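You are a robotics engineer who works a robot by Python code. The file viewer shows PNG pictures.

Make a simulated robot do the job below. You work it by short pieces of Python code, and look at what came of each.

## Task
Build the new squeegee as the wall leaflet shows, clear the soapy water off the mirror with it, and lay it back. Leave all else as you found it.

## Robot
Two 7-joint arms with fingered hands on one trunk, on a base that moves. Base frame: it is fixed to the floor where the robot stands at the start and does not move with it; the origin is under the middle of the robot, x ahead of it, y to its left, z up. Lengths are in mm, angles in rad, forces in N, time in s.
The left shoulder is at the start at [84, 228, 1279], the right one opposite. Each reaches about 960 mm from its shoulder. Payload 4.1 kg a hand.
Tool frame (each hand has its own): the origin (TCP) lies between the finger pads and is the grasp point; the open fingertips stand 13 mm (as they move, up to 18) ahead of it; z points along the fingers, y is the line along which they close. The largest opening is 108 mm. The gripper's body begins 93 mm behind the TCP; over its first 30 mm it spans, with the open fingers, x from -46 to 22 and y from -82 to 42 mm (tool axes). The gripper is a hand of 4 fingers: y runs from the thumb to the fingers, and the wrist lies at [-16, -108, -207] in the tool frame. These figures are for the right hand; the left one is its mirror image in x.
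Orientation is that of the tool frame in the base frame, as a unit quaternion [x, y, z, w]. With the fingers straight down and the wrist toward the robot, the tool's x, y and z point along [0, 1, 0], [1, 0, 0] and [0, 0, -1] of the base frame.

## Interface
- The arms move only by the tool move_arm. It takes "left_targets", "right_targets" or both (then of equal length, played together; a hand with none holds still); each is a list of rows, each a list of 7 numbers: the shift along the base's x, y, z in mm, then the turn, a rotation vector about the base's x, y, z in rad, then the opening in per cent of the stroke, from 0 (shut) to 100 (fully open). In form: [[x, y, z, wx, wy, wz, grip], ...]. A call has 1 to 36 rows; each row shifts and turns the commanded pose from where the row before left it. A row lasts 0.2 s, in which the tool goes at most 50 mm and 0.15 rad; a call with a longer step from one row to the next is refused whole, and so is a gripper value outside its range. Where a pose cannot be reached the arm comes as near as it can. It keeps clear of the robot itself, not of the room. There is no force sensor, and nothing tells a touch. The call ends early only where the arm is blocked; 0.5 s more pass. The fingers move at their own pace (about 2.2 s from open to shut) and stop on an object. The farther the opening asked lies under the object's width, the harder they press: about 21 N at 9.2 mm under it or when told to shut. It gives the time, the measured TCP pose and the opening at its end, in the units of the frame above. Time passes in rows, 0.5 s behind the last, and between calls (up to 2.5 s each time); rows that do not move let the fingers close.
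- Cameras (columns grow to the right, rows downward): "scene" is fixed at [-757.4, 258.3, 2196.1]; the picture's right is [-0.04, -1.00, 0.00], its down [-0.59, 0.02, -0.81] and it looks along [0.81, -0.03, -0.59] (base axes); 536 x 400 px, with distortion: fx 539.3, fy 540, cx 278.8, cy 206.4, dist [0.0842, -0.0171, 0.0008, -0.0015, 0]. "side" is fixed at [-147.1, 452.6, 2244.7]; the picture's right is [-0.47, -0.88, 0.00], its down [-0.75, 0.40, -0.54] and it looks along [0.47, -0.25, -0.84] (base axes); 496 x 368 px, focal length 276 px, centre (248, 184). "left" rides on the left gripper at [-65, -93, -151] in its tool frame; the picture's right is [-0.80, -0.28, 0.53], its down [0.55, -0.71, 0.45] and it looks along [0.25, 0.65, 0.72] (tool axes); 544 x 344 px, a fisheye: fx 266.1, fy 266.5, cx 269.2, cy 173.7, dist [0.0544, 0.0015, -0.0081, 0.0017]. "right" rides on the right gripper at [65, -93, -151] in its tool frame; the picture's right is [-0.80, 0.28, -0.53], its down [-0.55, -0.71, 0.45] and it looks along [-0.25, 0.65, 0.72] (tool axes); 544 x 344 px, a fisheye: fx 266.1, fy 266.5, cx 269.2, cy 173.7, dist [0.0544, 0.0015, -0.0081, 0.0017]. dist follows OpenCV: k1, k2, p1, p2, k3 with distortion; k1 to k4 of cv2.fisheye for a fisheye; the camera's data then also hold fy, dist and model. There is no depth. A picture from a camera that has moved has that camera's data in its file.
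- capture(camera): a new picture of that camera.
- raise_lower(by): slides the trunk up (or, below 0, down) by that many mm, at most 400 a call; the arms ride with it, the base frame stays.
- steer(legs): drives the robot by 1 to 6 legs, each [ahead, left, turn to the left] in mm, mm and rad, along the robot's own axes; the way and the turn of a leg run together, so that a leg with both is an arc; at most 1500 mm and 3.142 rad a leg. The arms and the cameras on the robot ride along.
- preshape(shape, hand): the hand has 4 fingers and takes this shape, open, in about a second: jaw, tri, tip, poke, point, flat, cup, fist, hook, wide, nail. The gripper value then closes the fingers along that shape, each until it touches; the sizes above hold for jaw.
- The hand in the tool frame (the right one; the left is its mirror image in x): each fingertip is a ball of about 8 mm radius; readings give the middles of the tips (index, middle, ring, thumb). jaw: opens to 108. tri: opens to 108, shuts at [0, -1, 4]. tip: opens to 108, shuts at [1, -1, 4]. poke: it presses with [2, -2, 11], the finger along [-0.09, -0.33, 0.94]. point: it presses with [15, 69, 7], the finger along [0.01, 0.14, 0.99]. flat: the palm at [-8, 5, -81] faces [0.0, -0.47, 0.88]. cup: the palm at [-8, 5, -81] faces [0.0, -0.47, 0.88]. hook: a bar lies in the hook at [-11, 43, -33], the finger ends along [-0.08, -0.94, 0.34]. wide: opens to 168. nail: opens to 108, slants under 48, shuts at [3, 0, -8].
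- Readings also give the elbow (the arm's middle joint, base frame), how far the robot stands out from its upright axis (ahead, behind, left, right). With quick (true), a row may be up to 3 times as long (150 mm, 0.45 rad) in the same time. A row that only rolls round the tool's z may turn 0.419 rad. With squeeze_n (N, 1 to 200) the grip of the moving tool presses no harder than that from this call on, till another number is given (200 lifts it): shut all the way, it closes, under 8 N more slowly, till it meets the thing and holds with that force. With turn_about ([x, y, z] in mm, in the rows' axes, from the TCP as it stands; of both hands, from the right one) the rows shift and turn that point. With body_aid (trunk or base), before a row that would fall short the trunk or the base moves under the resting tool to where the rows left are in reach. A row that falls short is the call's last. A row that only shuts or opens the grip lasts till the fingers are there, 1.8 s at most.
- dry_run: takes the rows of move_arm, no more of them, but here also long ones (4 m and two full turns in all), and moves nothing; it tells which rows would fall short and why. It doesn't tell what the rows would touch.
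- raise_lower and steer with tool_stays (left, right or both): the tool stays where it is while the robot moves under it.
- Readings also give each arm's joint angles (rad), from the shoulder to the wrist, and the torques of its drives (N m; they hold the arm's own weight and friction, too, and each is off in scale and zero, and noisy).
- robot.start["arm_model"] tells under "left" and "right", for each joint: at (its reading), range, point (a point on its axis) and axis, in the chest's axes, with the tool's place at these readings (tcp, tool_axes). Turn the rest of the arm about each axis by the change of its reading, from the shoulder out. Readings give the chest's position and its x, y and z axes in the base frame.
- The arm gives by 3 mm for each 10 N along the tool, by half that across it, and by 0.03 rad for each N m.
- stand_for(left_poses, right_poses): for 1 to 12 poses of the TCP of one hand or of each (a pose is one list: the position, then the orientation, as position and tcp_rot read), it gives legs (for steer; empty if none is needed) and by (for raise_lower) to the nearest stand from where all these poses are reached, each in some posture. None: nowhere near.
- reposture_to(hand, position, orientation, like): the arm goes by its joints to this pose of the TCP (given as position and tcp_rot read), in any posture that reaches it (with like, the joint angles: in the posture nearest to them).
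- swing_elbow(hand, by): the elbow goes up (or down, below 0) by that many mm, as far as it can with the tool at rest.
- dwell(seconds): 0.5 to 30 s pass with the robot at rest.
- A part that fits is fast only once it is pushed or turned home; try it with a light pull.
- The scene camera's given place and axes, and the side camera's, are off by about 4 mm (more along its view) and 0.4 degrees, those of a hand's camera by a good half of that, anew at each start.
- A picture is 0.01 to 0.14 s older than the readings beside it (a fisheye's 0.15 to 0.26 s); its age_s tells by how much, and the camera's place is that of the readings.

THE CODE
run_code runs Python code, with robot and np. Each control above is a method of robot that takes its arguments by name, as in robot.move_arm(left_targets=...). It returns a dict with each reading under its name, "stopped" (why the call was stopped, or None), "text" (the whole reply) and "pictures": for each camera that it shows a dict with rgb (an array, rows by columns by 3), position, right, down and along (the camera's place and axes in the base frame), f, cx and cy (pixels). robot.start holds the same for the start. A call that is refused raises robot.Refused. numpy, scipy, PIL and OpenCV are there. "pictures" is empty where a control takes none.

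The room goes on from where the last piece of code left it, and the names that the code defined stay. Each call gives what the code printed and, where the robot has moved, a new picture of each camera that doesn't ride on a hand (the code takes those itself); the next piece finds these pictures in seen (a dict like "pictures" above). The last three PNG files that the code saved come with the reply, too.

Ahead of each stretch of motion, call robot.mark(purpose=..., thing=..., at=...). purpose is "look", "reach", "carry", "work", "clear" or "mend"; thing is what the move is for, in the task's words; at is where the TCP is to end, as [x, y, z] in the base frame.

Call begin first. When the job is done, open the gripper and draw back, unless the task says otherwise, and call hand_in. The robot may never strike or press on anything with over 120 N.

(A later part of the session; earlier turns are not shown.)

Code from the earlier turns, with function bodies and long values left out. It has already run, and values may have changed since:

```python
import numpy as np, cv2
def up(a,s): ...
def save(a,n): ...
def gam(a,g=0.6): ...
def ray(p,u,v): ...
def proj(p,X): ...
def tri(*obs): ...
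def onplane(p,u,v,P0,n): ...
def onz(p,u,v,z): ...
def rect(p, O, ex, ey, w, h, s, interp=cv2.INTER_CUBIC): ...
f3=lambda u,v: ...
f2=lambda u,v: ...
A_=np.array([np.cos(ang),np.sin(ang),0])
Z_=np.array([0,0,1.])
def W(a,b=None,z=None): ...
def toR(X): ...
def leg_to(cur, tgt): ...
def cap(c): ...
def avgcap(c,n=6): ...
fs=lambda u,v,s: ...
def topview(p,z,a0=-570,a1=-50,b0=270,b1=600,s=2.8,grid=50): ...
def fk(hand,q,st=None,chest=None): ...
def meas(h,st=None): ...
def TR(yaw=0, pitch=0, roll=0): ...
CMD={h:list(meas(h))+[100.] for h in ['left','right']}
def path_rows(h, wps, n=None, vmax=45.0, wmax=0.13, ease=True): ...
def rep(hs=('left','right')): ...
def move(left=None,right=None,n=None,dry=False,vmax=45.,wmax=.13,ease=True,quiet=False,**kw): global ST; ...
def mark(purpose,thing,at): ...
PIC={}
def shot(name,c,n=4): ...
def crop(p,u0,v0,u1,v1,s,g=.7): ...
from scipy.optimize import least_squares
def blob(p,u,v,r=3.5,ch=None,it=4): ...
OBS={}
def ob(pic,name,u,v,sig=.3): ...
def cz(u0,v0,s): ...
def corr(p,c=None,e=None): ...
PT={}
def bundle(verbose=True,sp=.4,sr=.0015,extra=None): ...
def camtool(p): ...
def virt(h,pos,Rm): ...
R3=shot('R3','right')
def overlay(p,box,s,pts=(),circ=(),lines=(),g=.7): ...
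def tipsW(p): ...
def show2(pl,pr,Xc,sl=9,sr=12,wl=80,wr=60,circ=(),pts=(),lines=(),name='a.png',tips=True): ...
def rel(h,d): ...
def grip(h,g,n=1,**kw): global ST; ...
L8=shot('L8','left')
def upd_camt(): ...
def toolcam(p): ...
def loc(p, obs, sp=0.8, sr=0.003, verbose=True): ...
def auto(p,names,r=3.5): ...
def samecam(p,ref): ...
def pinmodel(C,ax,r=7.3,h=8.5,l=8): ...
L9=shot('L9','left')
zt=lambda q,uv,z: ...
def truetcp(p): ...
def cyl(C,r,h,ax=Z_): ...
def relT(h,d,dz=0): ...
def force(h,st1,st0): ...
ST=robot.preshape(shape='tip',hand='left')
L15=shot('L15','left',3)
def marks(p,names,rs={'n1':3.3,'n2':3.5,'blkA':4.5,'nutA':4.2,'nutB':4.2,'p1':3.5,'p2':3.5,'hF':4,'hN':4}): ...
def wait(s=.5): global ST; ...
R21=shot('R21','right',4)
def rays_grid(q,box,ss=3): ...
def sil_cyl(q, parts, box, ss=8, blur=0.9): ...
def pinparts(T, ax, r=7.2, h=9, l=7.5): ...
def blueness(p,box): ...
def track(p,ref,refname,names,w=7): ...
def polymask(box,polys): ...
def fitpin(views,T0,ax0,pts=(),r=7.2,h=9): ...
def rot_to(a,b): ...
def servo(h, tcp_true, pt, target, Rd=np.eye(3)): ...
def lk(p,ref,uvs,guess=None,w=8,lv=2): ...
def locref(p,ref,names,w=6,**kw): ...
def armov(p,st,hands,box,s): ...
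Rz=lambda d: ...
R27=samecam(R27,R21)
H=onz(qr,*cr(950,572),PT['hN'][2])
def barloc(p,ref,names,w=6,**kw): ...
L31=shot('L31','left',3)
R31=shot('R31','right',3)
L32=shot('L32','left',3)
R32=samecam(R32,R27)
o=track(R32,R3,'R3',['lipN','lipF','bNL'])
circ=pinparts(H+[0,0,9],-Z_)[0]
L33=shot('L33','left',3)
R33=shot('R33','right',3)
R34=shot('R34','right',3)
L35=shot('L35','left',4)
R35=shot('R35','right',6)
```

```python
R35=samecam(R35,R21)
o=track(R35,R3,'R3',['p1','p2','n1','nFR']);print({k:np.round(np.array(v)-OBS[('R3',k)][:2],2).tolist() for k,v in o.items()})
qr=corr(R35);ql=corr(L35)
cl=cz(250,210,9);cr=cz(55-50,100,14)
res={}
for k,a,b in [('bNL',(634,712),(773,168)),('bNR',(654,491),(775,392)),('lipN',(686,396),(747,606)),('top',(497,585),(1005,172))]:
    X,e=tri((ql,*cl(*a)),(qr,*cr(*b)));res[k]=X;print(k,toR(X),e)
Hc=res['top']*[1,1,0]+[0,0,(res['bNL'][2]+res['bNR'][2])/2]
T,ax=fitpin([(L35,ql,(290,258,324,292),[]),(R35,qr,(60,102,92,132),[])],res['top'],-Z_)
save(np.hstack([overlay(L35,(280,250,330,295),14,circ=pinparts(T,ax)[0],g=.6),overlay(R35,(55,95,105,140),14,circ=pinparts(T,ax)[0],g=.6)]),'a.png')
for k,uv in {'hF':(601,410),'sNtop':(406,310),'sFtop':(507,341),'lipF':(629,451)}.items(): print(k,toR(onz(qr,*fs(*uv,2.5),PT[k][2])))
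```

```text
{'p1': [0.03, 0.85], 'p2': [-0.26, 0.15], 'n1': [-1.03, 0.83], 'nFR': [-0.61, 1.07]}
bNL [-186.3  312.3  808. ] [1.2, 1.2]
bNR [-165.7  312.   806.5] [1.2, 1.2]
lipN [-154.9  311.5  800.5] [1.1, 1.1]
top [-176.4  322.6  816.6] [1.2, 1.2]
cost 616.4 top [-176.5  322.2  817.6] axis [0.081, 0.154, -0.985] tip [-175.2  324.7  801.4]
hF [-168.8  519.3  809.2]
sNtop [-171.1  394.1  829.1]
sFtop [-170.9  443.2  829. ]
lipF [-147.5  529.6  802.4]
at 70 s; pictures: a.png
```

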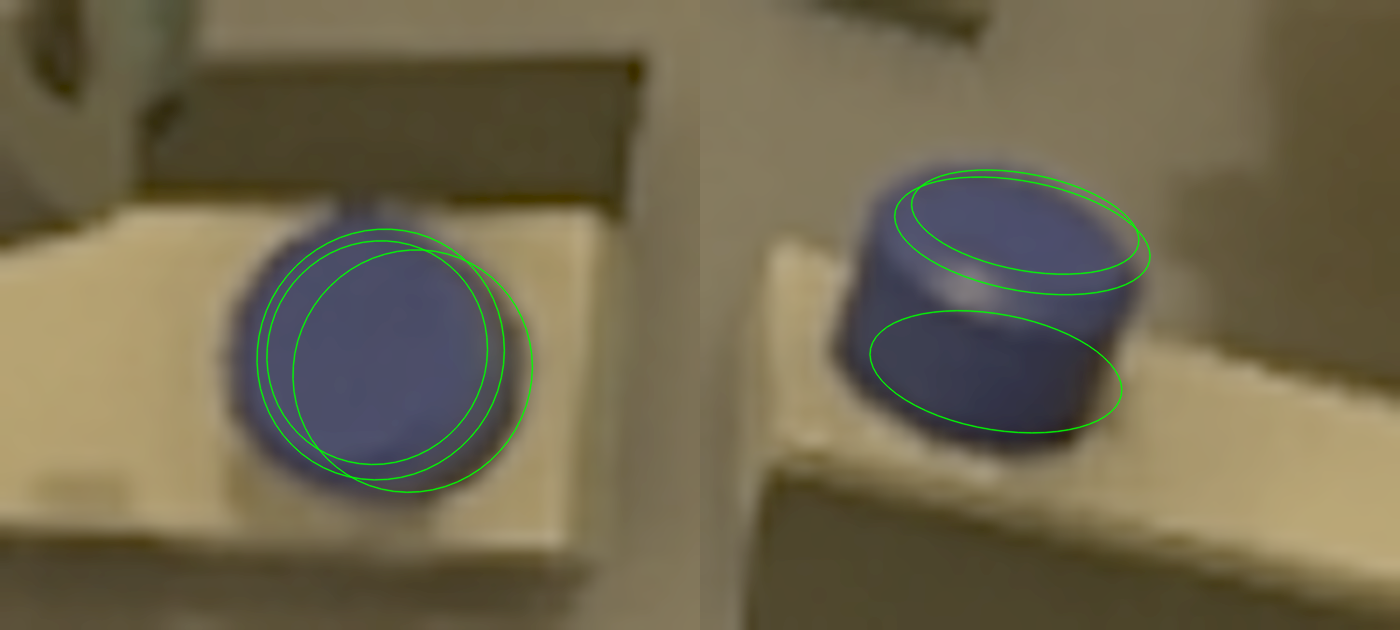

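```python
nd=PT['n1']-PT['n2'];nd[2]=0;nd/=np.linalg.norm(nd);NY=np.degrees(np.arctan2(-toR(nd)[0],toR(nd)[1]));print(NY)
NC=(PT['n1']+PT['n2'])/2;nu=np.cross(nd,Z_)
g=NC-nu*46;g[2]=848
mark('mend','neck, out of the way of the dropped pin',g-[0,0,30])
move([(g+[0,0,14]-nd*10,TR(NY),28),(g,TR(NY),28)],vmax=45,wmax=.14);wait(.5)
L36=shot('L36','left',4);R36=shot('R36','right',4)
save(up(gam(L36['rgb']),2.5),'a.png');save(np.hstack([crop(L36,240,150,380,290,5,.6),crop(R36,120,20,220,120,7,.6)]),'b.png')
```

```text
13.471660795712948
rows 12 clock 73.3
left pos [-437.3  512.   846.1] err [ 0.6 -0.8 -1.9] rot err mrad [-0.6  1.9 -0.3] gap 27.7 elbow [-695.5  284.3 1234.9] q [1.384, 0.757, -1.93, 1.843, 0.574, -1.11, 2.084]
   tips [[-0.2, 22.9, 4.8], [10.4, -3.5, -50.5], [27.6, -8.8, -59.2], [1.0, -23.4, 2.8]] tq [22.42, 7.17, 7.8, -0.32, -1.01, -0.35, 0.11]
at 74 s; pictures: scene, side, a.png, b.png
```

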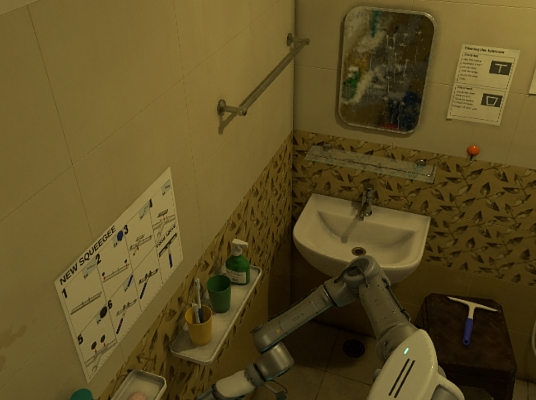

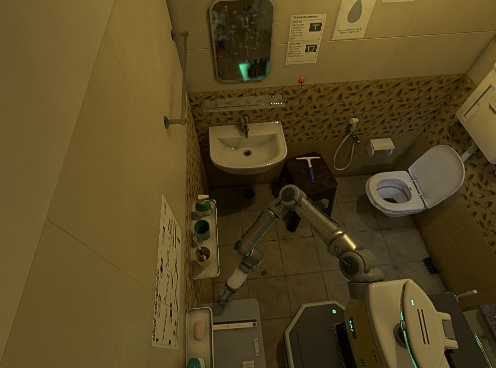

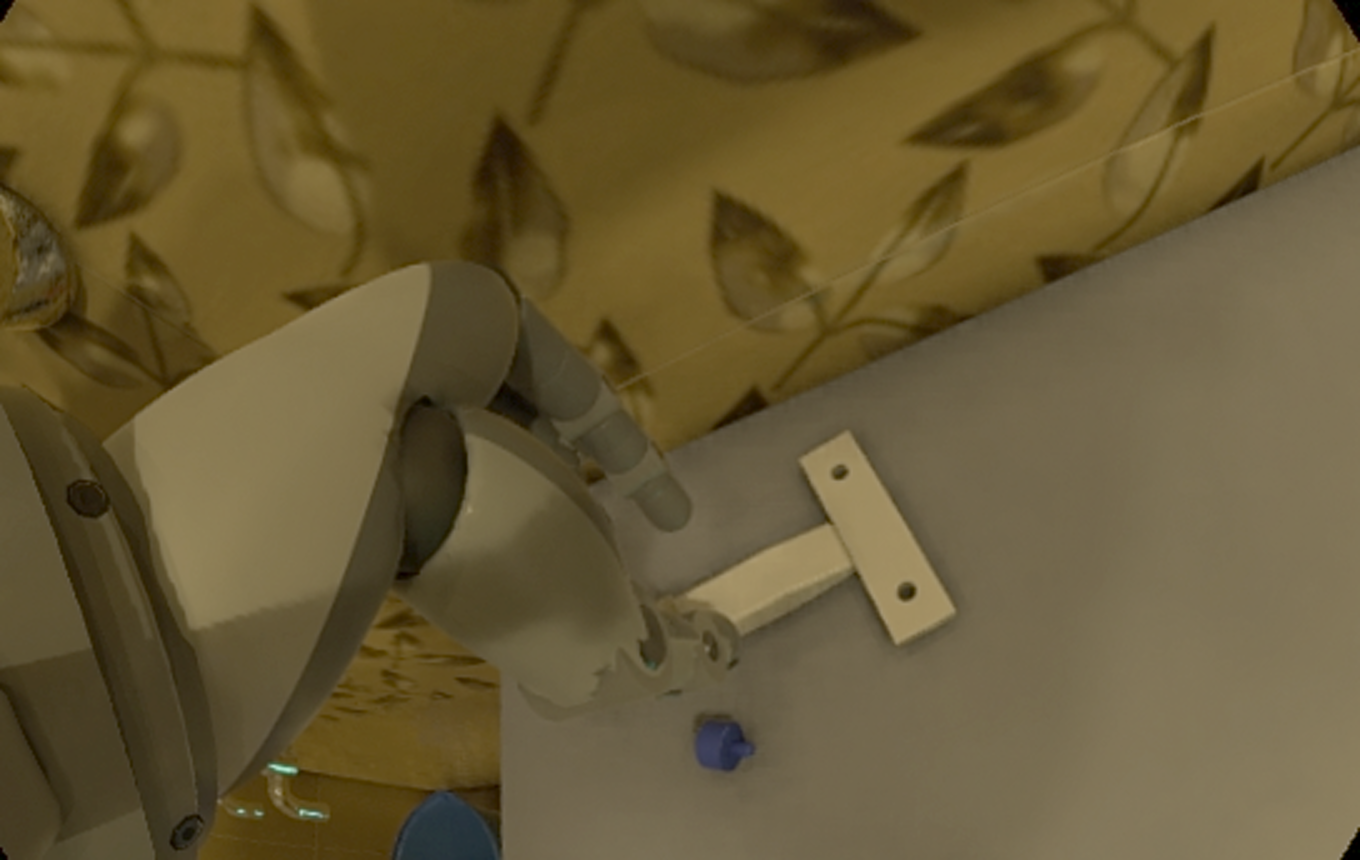

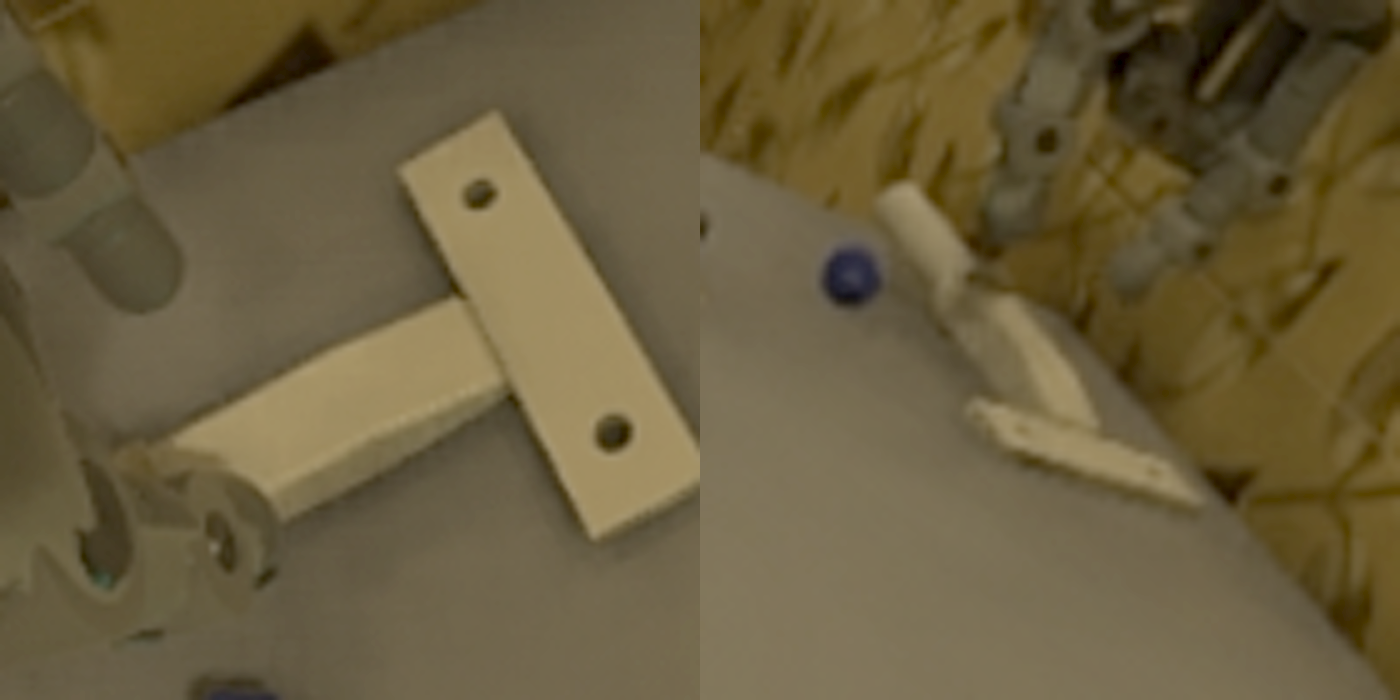

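```python
loc(L36,{k:blob(L36,*proj(corr(L36),PT[k]),r=5,it=6) for k in ('n1','n2')},sp=1.2,sr=.002)
q=corr(L36);c=cz(240,150,5)
def inneck(X): d=X-NC;return np.array([d@nu,d@nd,X[2]])
for z in (815,818,821):
    print(z,[inneck(onz(q,*c(*uv),z)) for uv in [(345,345),(375,432),(180,437),(268,490)]])
q15=corr(L15)
for k,uv in {'top kink':(857,214),'top collar':(786,277),'bot collar':(796,303),'bot mid':(850,258)}.items(): print(k,inneck(onplane(q15,*fs(*uv,2.5),NC-nd*8,nd)))
print('spigot end',inneck(onplane(q15,*fs(671,369,2.5),NC,nd)),'collar',inneck(onplane(q15,*fs(769,283,2.5),NC,nd)))
t,Rm=truetcp(L36);print(inneck(t))
save(crop(L15,250,50,400,165,9,.6),'a.png')
```

```text
loc [0.2 0.2 0.5] [ 0.1 -0.1 -0.1] res [-0.  -0.1 -0.   0.1]
815 [array([-29.9,   8.9, 815. ]), array([-31.3,  -7.1, 815. ]), array([-62.4,  10.1, 815. ]), array([-51.2,  -6.5, 815. ])]
818 [array([-29.2,   7.2, 818. ]), array([-30.5,  -8.5, 818. ]), array([-61.1,   8.4, 818. ]), array([-50. ,  -7.9, 818. ])]
821 [array([-28.4,   5.5, 821. ]), array([-29.7,  -9.9, 821. ]), array([-59.8,   6.7, 821. ]), array([-48.9,  -9.3, 821. ])]
top kink [-26.6  -8.  816.4]
top collar [-65.9  -8.  818.4]
bot collar [-68.5  -8.  804.7]
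bot mid [-38.6  -8.  801.8]
spigot end [-123.1   -0.   818.8] collar [-70.9  -0.  815.4]
[-46.   -0.2 846.9]
at 74 s; pictures: a.png
```

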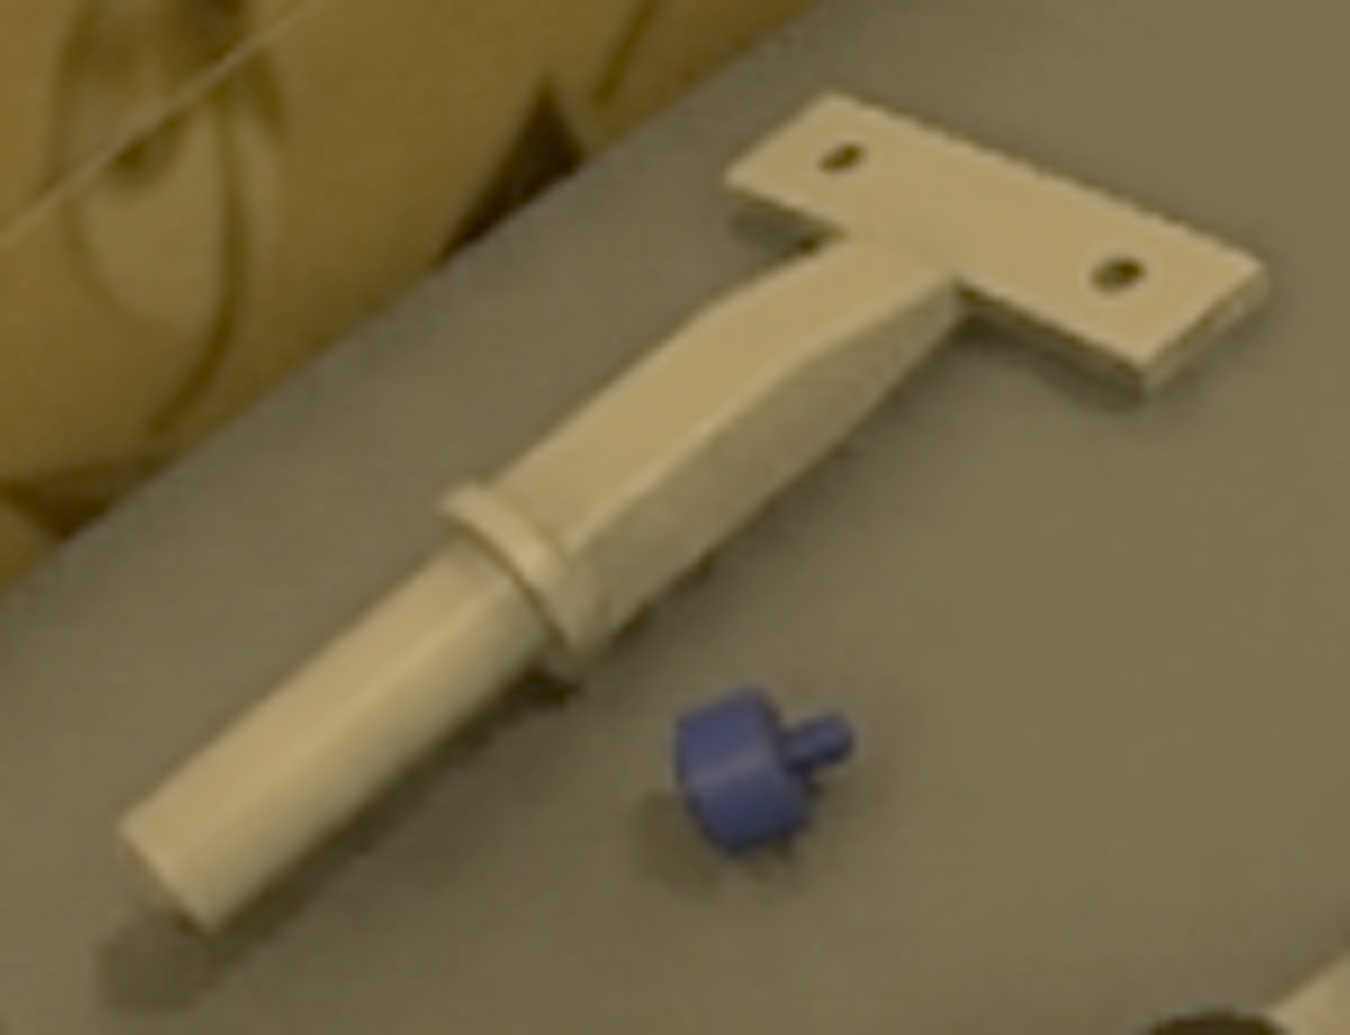

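```python
d=g-t;d[2]=816-t[2]
move([(CMD['left'][0]+d,None,28)],vmax=12)
grip('left',0,squeeze_n=10);wait(.5)
L37=shot('L37','left',2)
ok=9<ST['left_finger_gap']<18
if ok:
    z0=CMD['left'][0][2]
    move([(rel('left',[0,0,14]),None,0)],vmax=7);wait(.5)
    L38=shot('L38','left',2);R38=shot('R38','right',2)
    save(np.hstack([crop(L37,240,150,380,290,4,.6),crop(L38,240,150,380,290,4,.6)]),'a.png');save(crop(R38,120,20,220,120,7,.6),'b.png')
```

```text
rows 3 clock 74.7
left pos [-440.9  513.4  815.9] err [-3.   0.5 -1.2] rot err mrad [ 0.7  4.4 -0.3] gap 27.7 elbow [-691.1  283.2 1209.9] q [1.326, 0.719, -1.944, 1.77, 0.522, -1.08, 2.1]
   tips [[-0.2, 22.9, 4.8], [10.4, -3.5, -50.5], [27.6, -8.8, -59.2], [1.0, -23.4, 2.8]] tq [22.22, 6.7, 7.89, 0.05, -1.0, -0.33, 0.12]
left pos [-440.8  512.9  816. ] err [-2.9 -0.  -1.1] rot err mrad [ 1.3  2.5 -0.3] gap 15.1 elbow [-691.1  283.2 1209.9] q [1.326, 0.719, -1.944, 1.772, 0.52, -1.08, 2.101]
   tips [[-0.7, 13.2, 4.2], [8.2, -2.9, -57.4], [27.1, -8.2, -66.0], [-0.1, -16.1, 3.6]] tq [22.4, 6.03, 7.94, -0.16, -0.96, -0.31, 0.08]
rows 2 clock 77.6
left pos [-439.1  512.1  830.7] err [-1.2 -0.8 -0.4] rot err mrad [ 1.3  2.5 -0.3] gap 15.1 elbow [-694.1  284.8 1218.9] q [1.346, 0.737, -1.932, 1.801, 0.538, -1.096, 2.089]
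   tips [[-0.7, 13.2, 4.2], [8.6, -1.9, -63.4], [27.4, -3.8, -71.1], [-0.1, -16.1, 3.6]] tq [22.79, 6.71, 7.98, -0.49, -0.91, -0.16, 0.05]
at 78 s; pictures: scene, side, a.png, b.png
```

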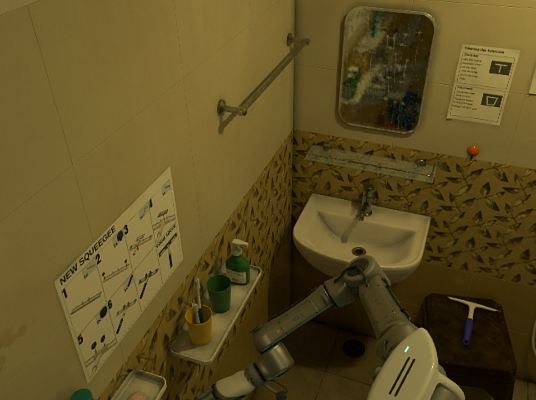

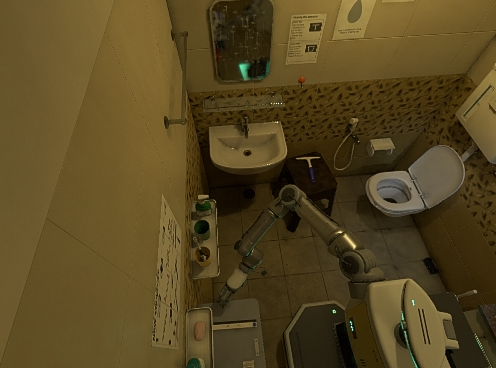

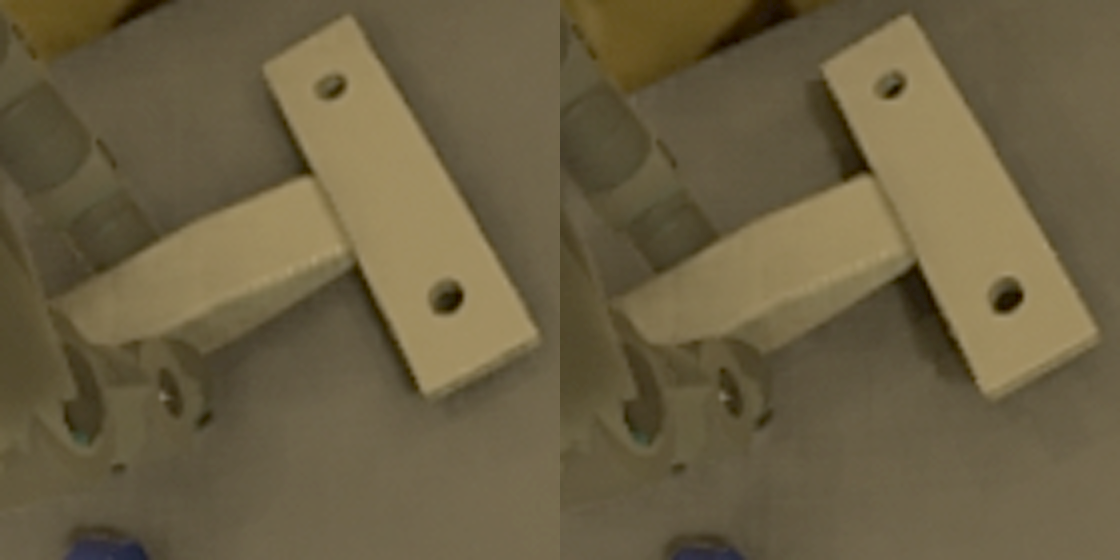

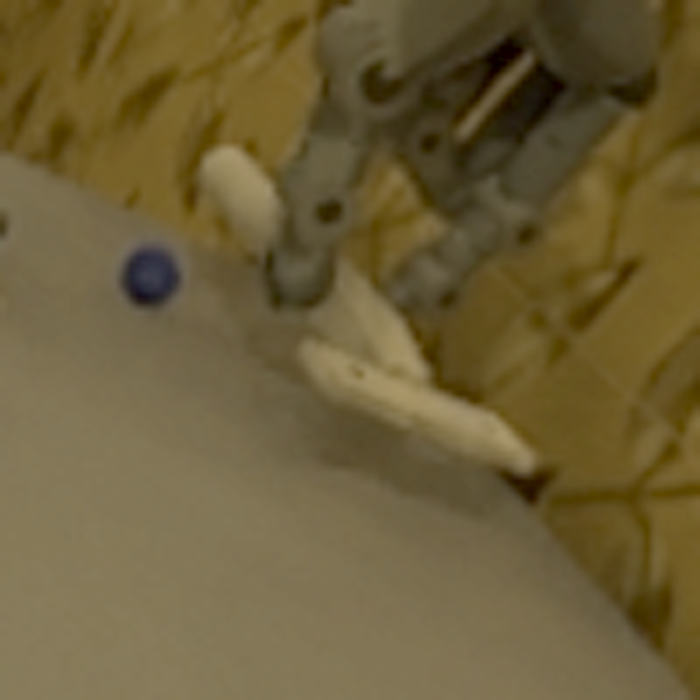

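```python
zc=CMD['left'][0][2]
move([(W(-380,490,zc+4),TR(7),0),(W(-313,455,zc-2),TR(0),0)],vmax=35,quiet=True)
move([(W(-313,455,z0+.3),None,0)],n=3,vmax=6,quiet=True)
grip('left',28)
move([(W(-330,458,850),None,28)],vmax=15);wait(.5)
L39=shot('L39','left',3)
save(up(gam(L39['rgb']),2.5),'a.png')
# tap views
ims=[gam(rect(corr(PIC[k]),W(-800,530,1150),A_,-Z_,340,300,2),.6) for k in ('L1','L2','L15','R1')]
save(np.vstack([np.hstack(ims[:2]),np.hstack(ims[2:])]),'b.png')
```

```text
left pos [-313.2  454.8  815.6] err [-0.2 -0.2 -1.8] rot err mrad [-3.9 -0.8  6.7] gap 30.4 elbow [-626.   301.6 1194.2] q [1.351, 0.539, -1.925, 1.847, 0.483, -1.168, 2.07]
   tips [[-0.5, 21.5, 4.0], [8.3, -4.3, -53.9], [27.2, -8.3, -60.1], [1.0, -24.2, 3.1]] tq [21.86, 5.06, 8.04, 0.52, -1.04, -0.25, 0.08]
rows 3 clock 83.3
left pos [-329.3  457.5  850.2] err [ 0.7 -0.5  0.2] rot err mrad [-1.6 -2.4  2.4] gap 30.8 elbow [-645.5  302.2 1218.4] q [1.414, 0.614, -1.915, 1.937, 0.529, -1.175, 2.056]
   tips [[-0.5, 21.5, 4.0], [9.3, -4.1, -51.2], [27.2, -8.3, -60.1], [2.0, -24.1, 3.1]] tq [22.02, 5.71, 8.14, 0.51, -1.02, -0.33, 0.1]
at 84 s; pictures: scene, side, a.png, b.png
```

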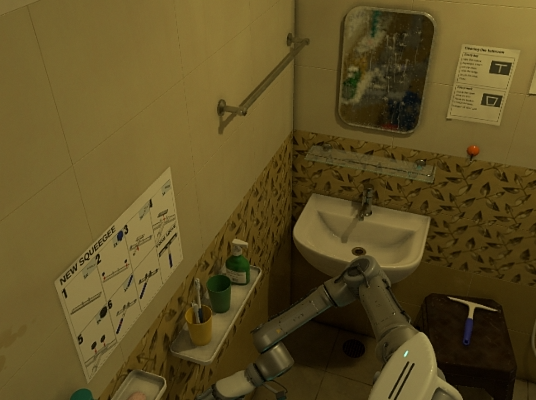

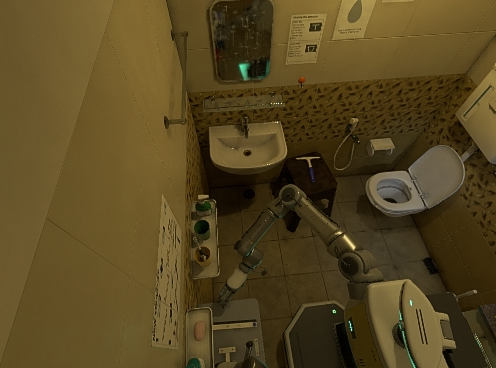

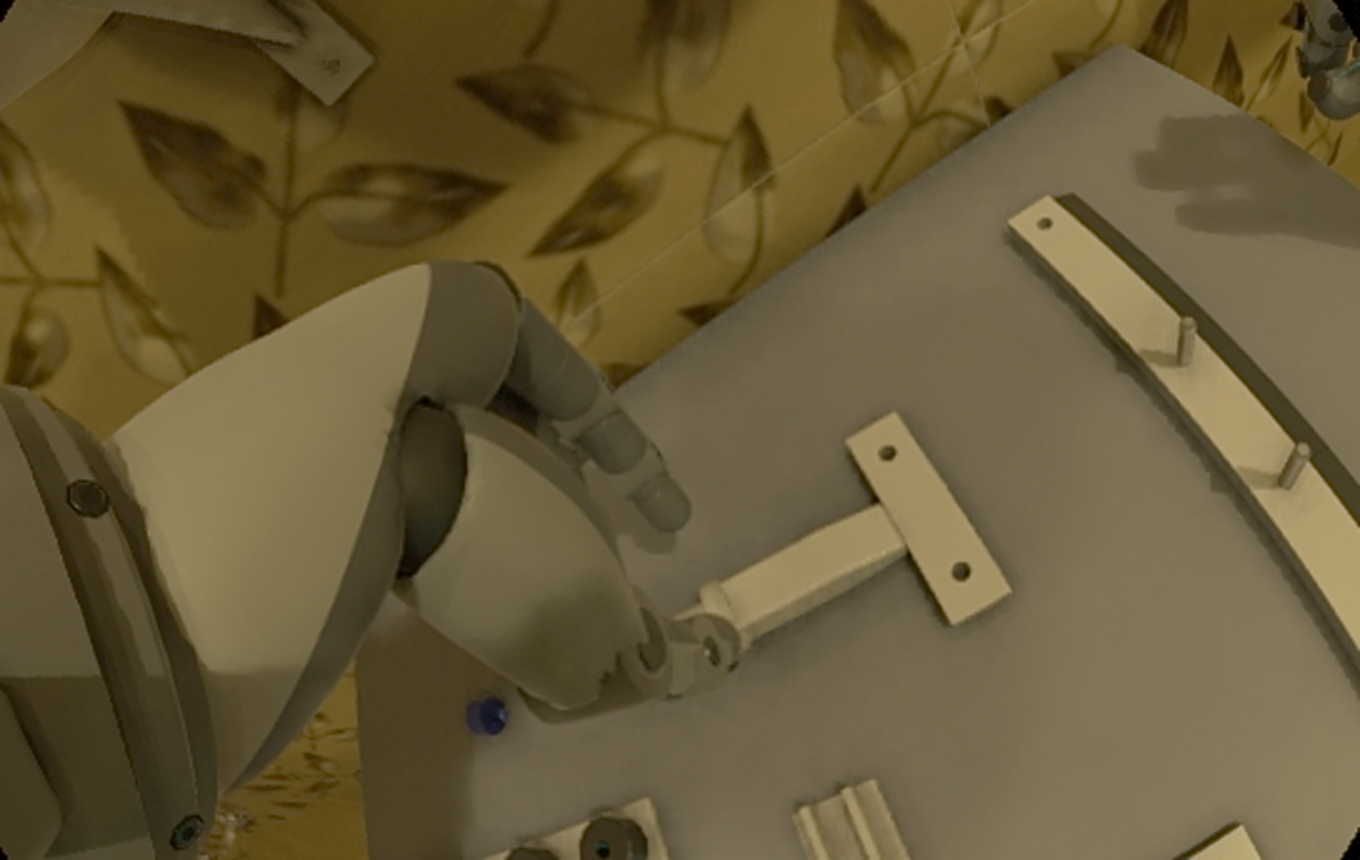

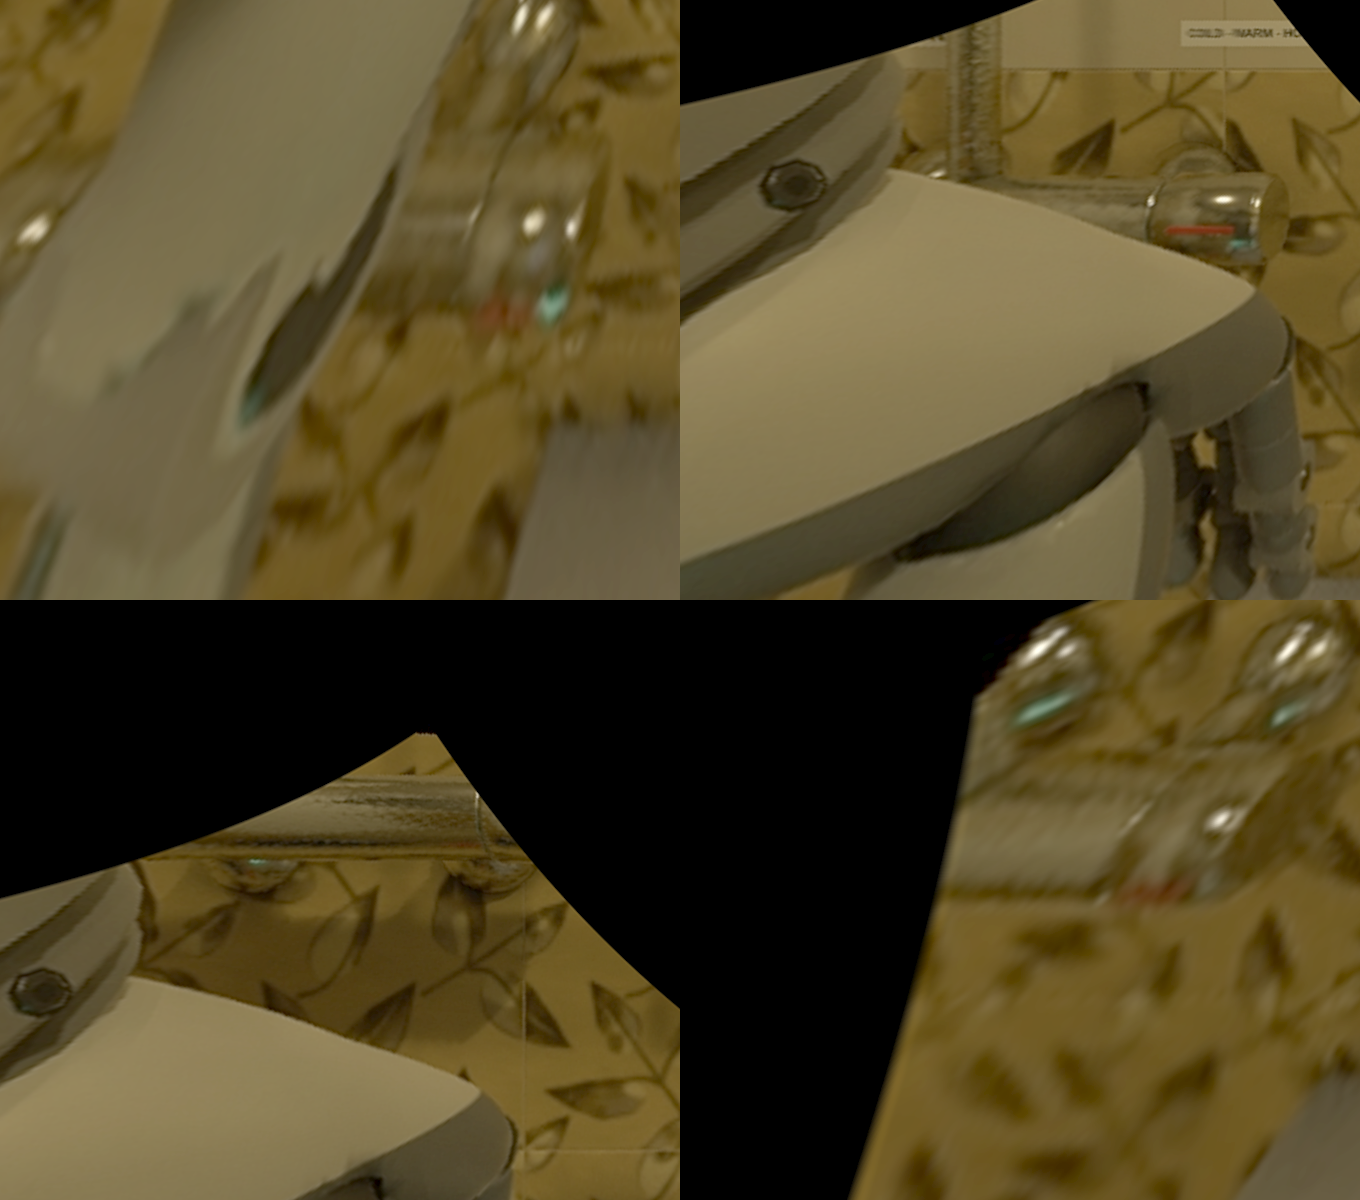

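```python
def fit_lying(views,C0,yaw0):
    # pin lying on the table: x = da, db, dz, yaw
    data=[]
    for p,q,box,polys in views:
        b=blueness(p,box);hi=np.percentile(b,92);lo=np.median(b[b<(hi+np.percentile(b,10))/2]);a=np.clip((b-(lo+hi)/2)/(hi-lo)*1.5+.5,0,1)
        data.append((q,box,a,polymask(box,polys)))
    def un(x):
        u=W(np.cos(yaw0+x[3]),np.sin(yaw0+x[3]),0);return C0+W(x[:3]),u
    def res(x):
        C,u=un(x);return np.concatenate([((sil_cyl(q,pinparts(C-u*4.4,u,7.2,8.8,8),box,blur=.7)-a)*w).ravel()/.25 for q,box,a,w in data]+[[x[2]/.5]])
    s=least_squares(res,np.zeros(4)+1e-3,jac=lambda x:np.stack([(res(x+dx)-res(x-dx))/(2*dx.max()) for dx in np.diag([.2,.2,.2,.02])],1),x_scale=[1,1,1,.1])
    C,u=un(s.x);print('cost',round(s.cost),toR(C),np.degrees(yaw0+s.x[3]));return C,u
def boxat(q,X,w=18):
    uv=proj(q,X);return (int(uv[0]-w),int(uv[1]-w),int(uv[0]+w),int(uv[1]+w))
C0=W(-456.2,467.8,807.5)
vs=[(p,corr(p),boxat(corr(p),C0),[]) for p in (L36,L15,L8,L9)]
for v in vs: fit_lying([v],C0,np.radians(-22))
C,u=fit_lying(vs,C0,np.radians(-22))
PY=np.degrees(np.arctan2(toR(u)[1],toR(u)[0]))
RL=TR(PY,0,-36);BALL=np.array([-1.5,0.3,-8.3])
print(toR(RL[:,2]))
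gp=C-RL@BALL
mark('mend','dropped blue pin',gp)
ST=robot.preshape(shape='nail',hand='left')
move([(gp+[0,0,48]+u*30,TR(PY*.7,0,-25),21),(gp+[0,0,22],RL,21)],n=10,squeeze_n=4);wait(.5)
L40=shot('L40','left',4);R40=shot('R40','right',4)
save(np.hstack([crop(L40,235,175,325,265,8,.6),crop(R40,110,0,190,80,9,.6)]),'a.png');save(up(gam(L40['rgb']),2.5),'b.png')
```

```text
cost 28 [-455.8  468.2  807.9] -16.774345457383454
cost 27 [-455.6  469.5  808. ] -18.735398542323708
cost 12 [-456.3  467.9  807.6] -19.709332403210322
cost 39 [-454.5  469.6  807.7] -16.302892132726583
cost 301 [-455.6  468.1  808.7] -17.825243264313585
[ 0.6 -0.2 -0.8]
rows 10 clock 88.0
left pos [-451.8  466.   822.2] err [ 0.4 -0.7 -0.9] rot err mrad [-0.3  2.8  2.4] gap 23.7 elbow [-810.   188.8 1162.4] q [1.016, 1.028, -1.716, 1.663, 0.215, 0.002, 1.909]
   tips [[-2.0, 19.8, -7.4], [9.3, -4.1, -51.2], [27.0, -7.8, -59.0], [0.5, -19.9, -8.9]] tq [20.05, 9.88, 8.09, 1.06, -0.11, 0.53, 0.07]
at 89 s; pictures: scene, side, a.png, b.png
```

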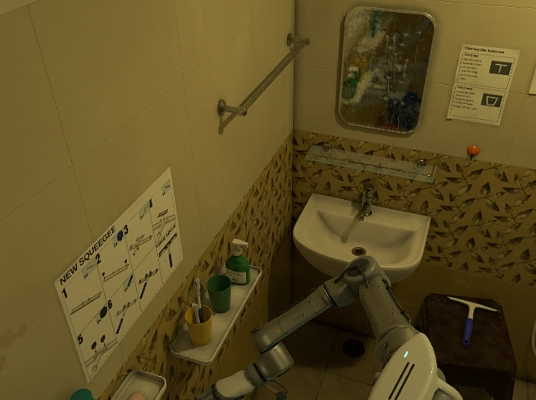

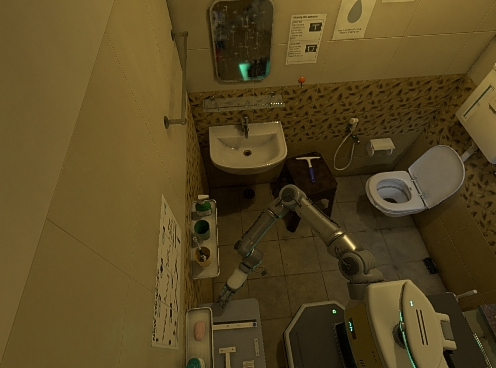

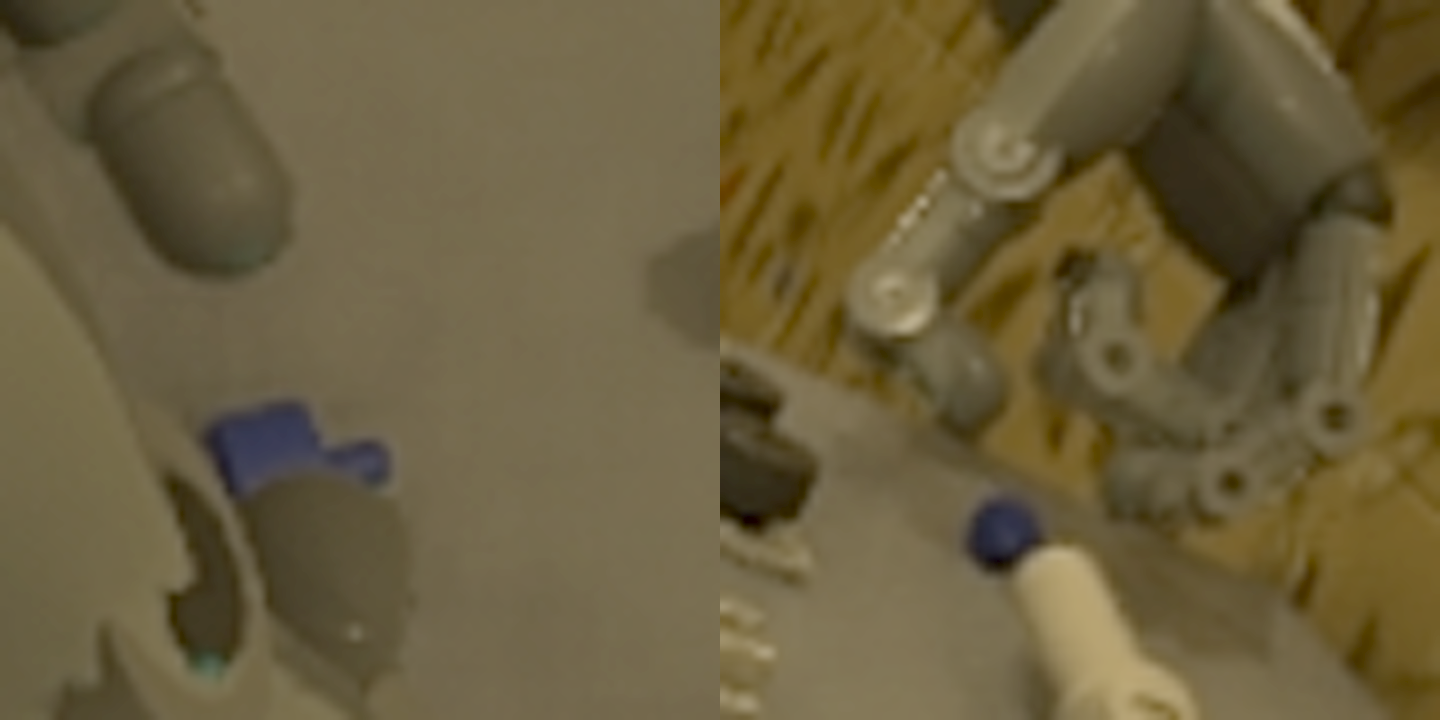

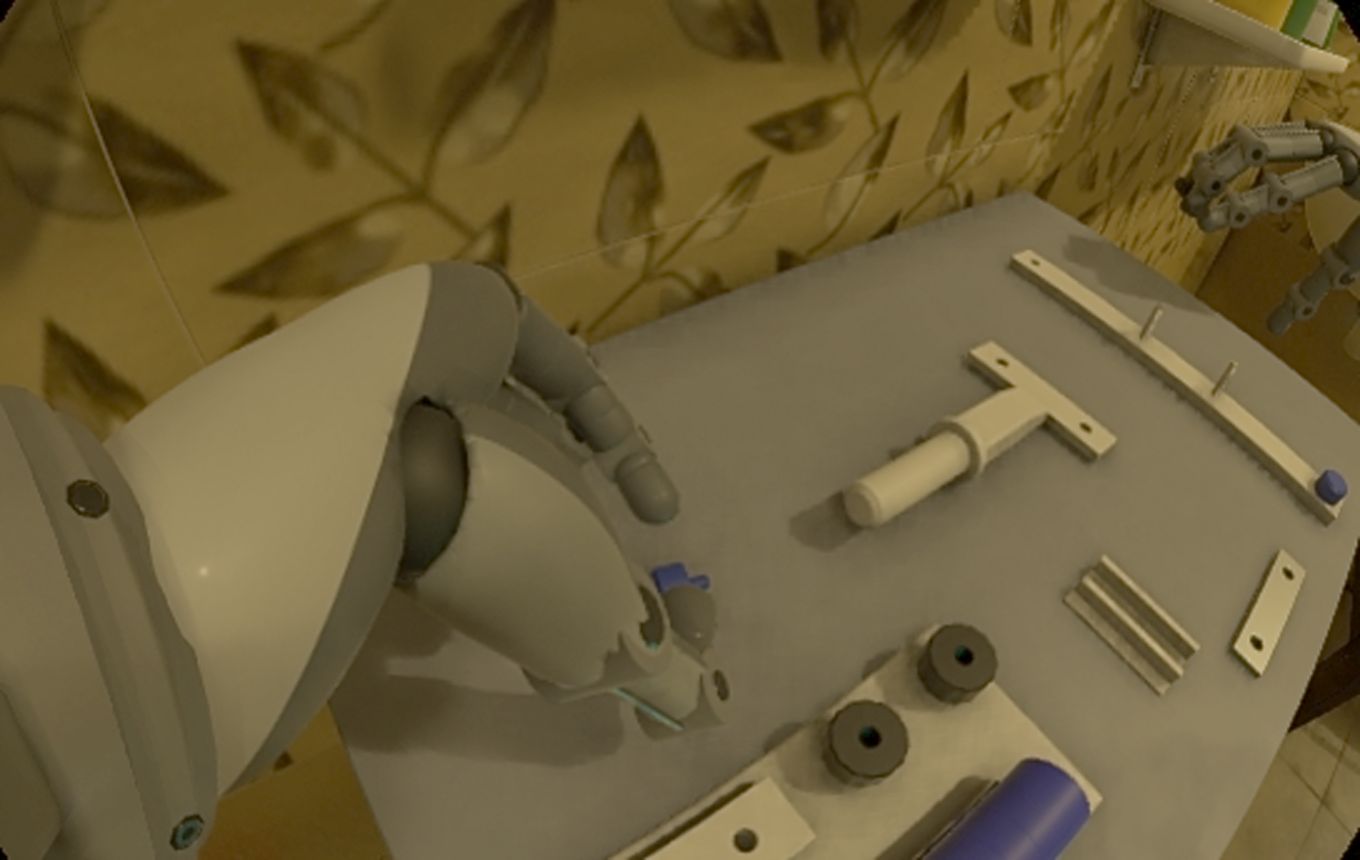

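```python
for nm in ('L15','L17'):
    for k,uv in marks(PIC[nm],['n1','n2','blkA','nutA','nutB']).items(): ob(nm,k,*uv,.3)
for k in ('n1','n2'): ob('L36',k,*blob(L36,*proj(corr(L36),PT[k]),r=5,it=6),.3)
for k,uv,r_ in [('nutA',(963,655),4.8),('nutB',(869,737),5.2),('blkA',(745,839),5.5),('p1',(1257,642),3.8),('p2',(1288,573),3.4),('N1',(1002,362),3),('N2',(1085,427),3.3),('HF',(1034,262),2.5)]: ob('L40',k,*blob(L40,*fs(*uv,2.5),r=r_),.3)
ob('L40','trayNR',*fs(1102,798,2.5),.7);ob('L40','tabFR',*fs(1027,191,2.5),.7)
ob('L40','SFt',*fs(1158,309,2.5),.5);ob('L40','SNt',*fs(1233,365,2.5),.5)
for k,uv,r_ in [('N1',(887,453),4.8),('N2',(961,571),5.2),('HF',(1045,223),4),('nutA',(603,848),4)]: ob('L39',k,*blob(L39,*fs(*uv,2.5),r=r_),.3 if k!='nutA' else .6)
ob('L39','tabFR',*fs(1122,44,2.5),.7);ob('L39','SFt',*fs(1188,320,2.5),.5);ob('L39','SNt',*fs(1302,448,2.5),.5);ob('L39','trayFR',*fs(650,798,2.5),.7)
R40['rgb']=avgcap('right',6)['rgb']
o=track(R40,R3,'R3',['p1','p2','nutA','trayNR'])
for k,uv in o.items(): ob('R40',k,*uv,.4)
save(crop(R40,50,30,270,190,6,.6),'a.png')
```

```text
at 89 s; pictures: a.png
```

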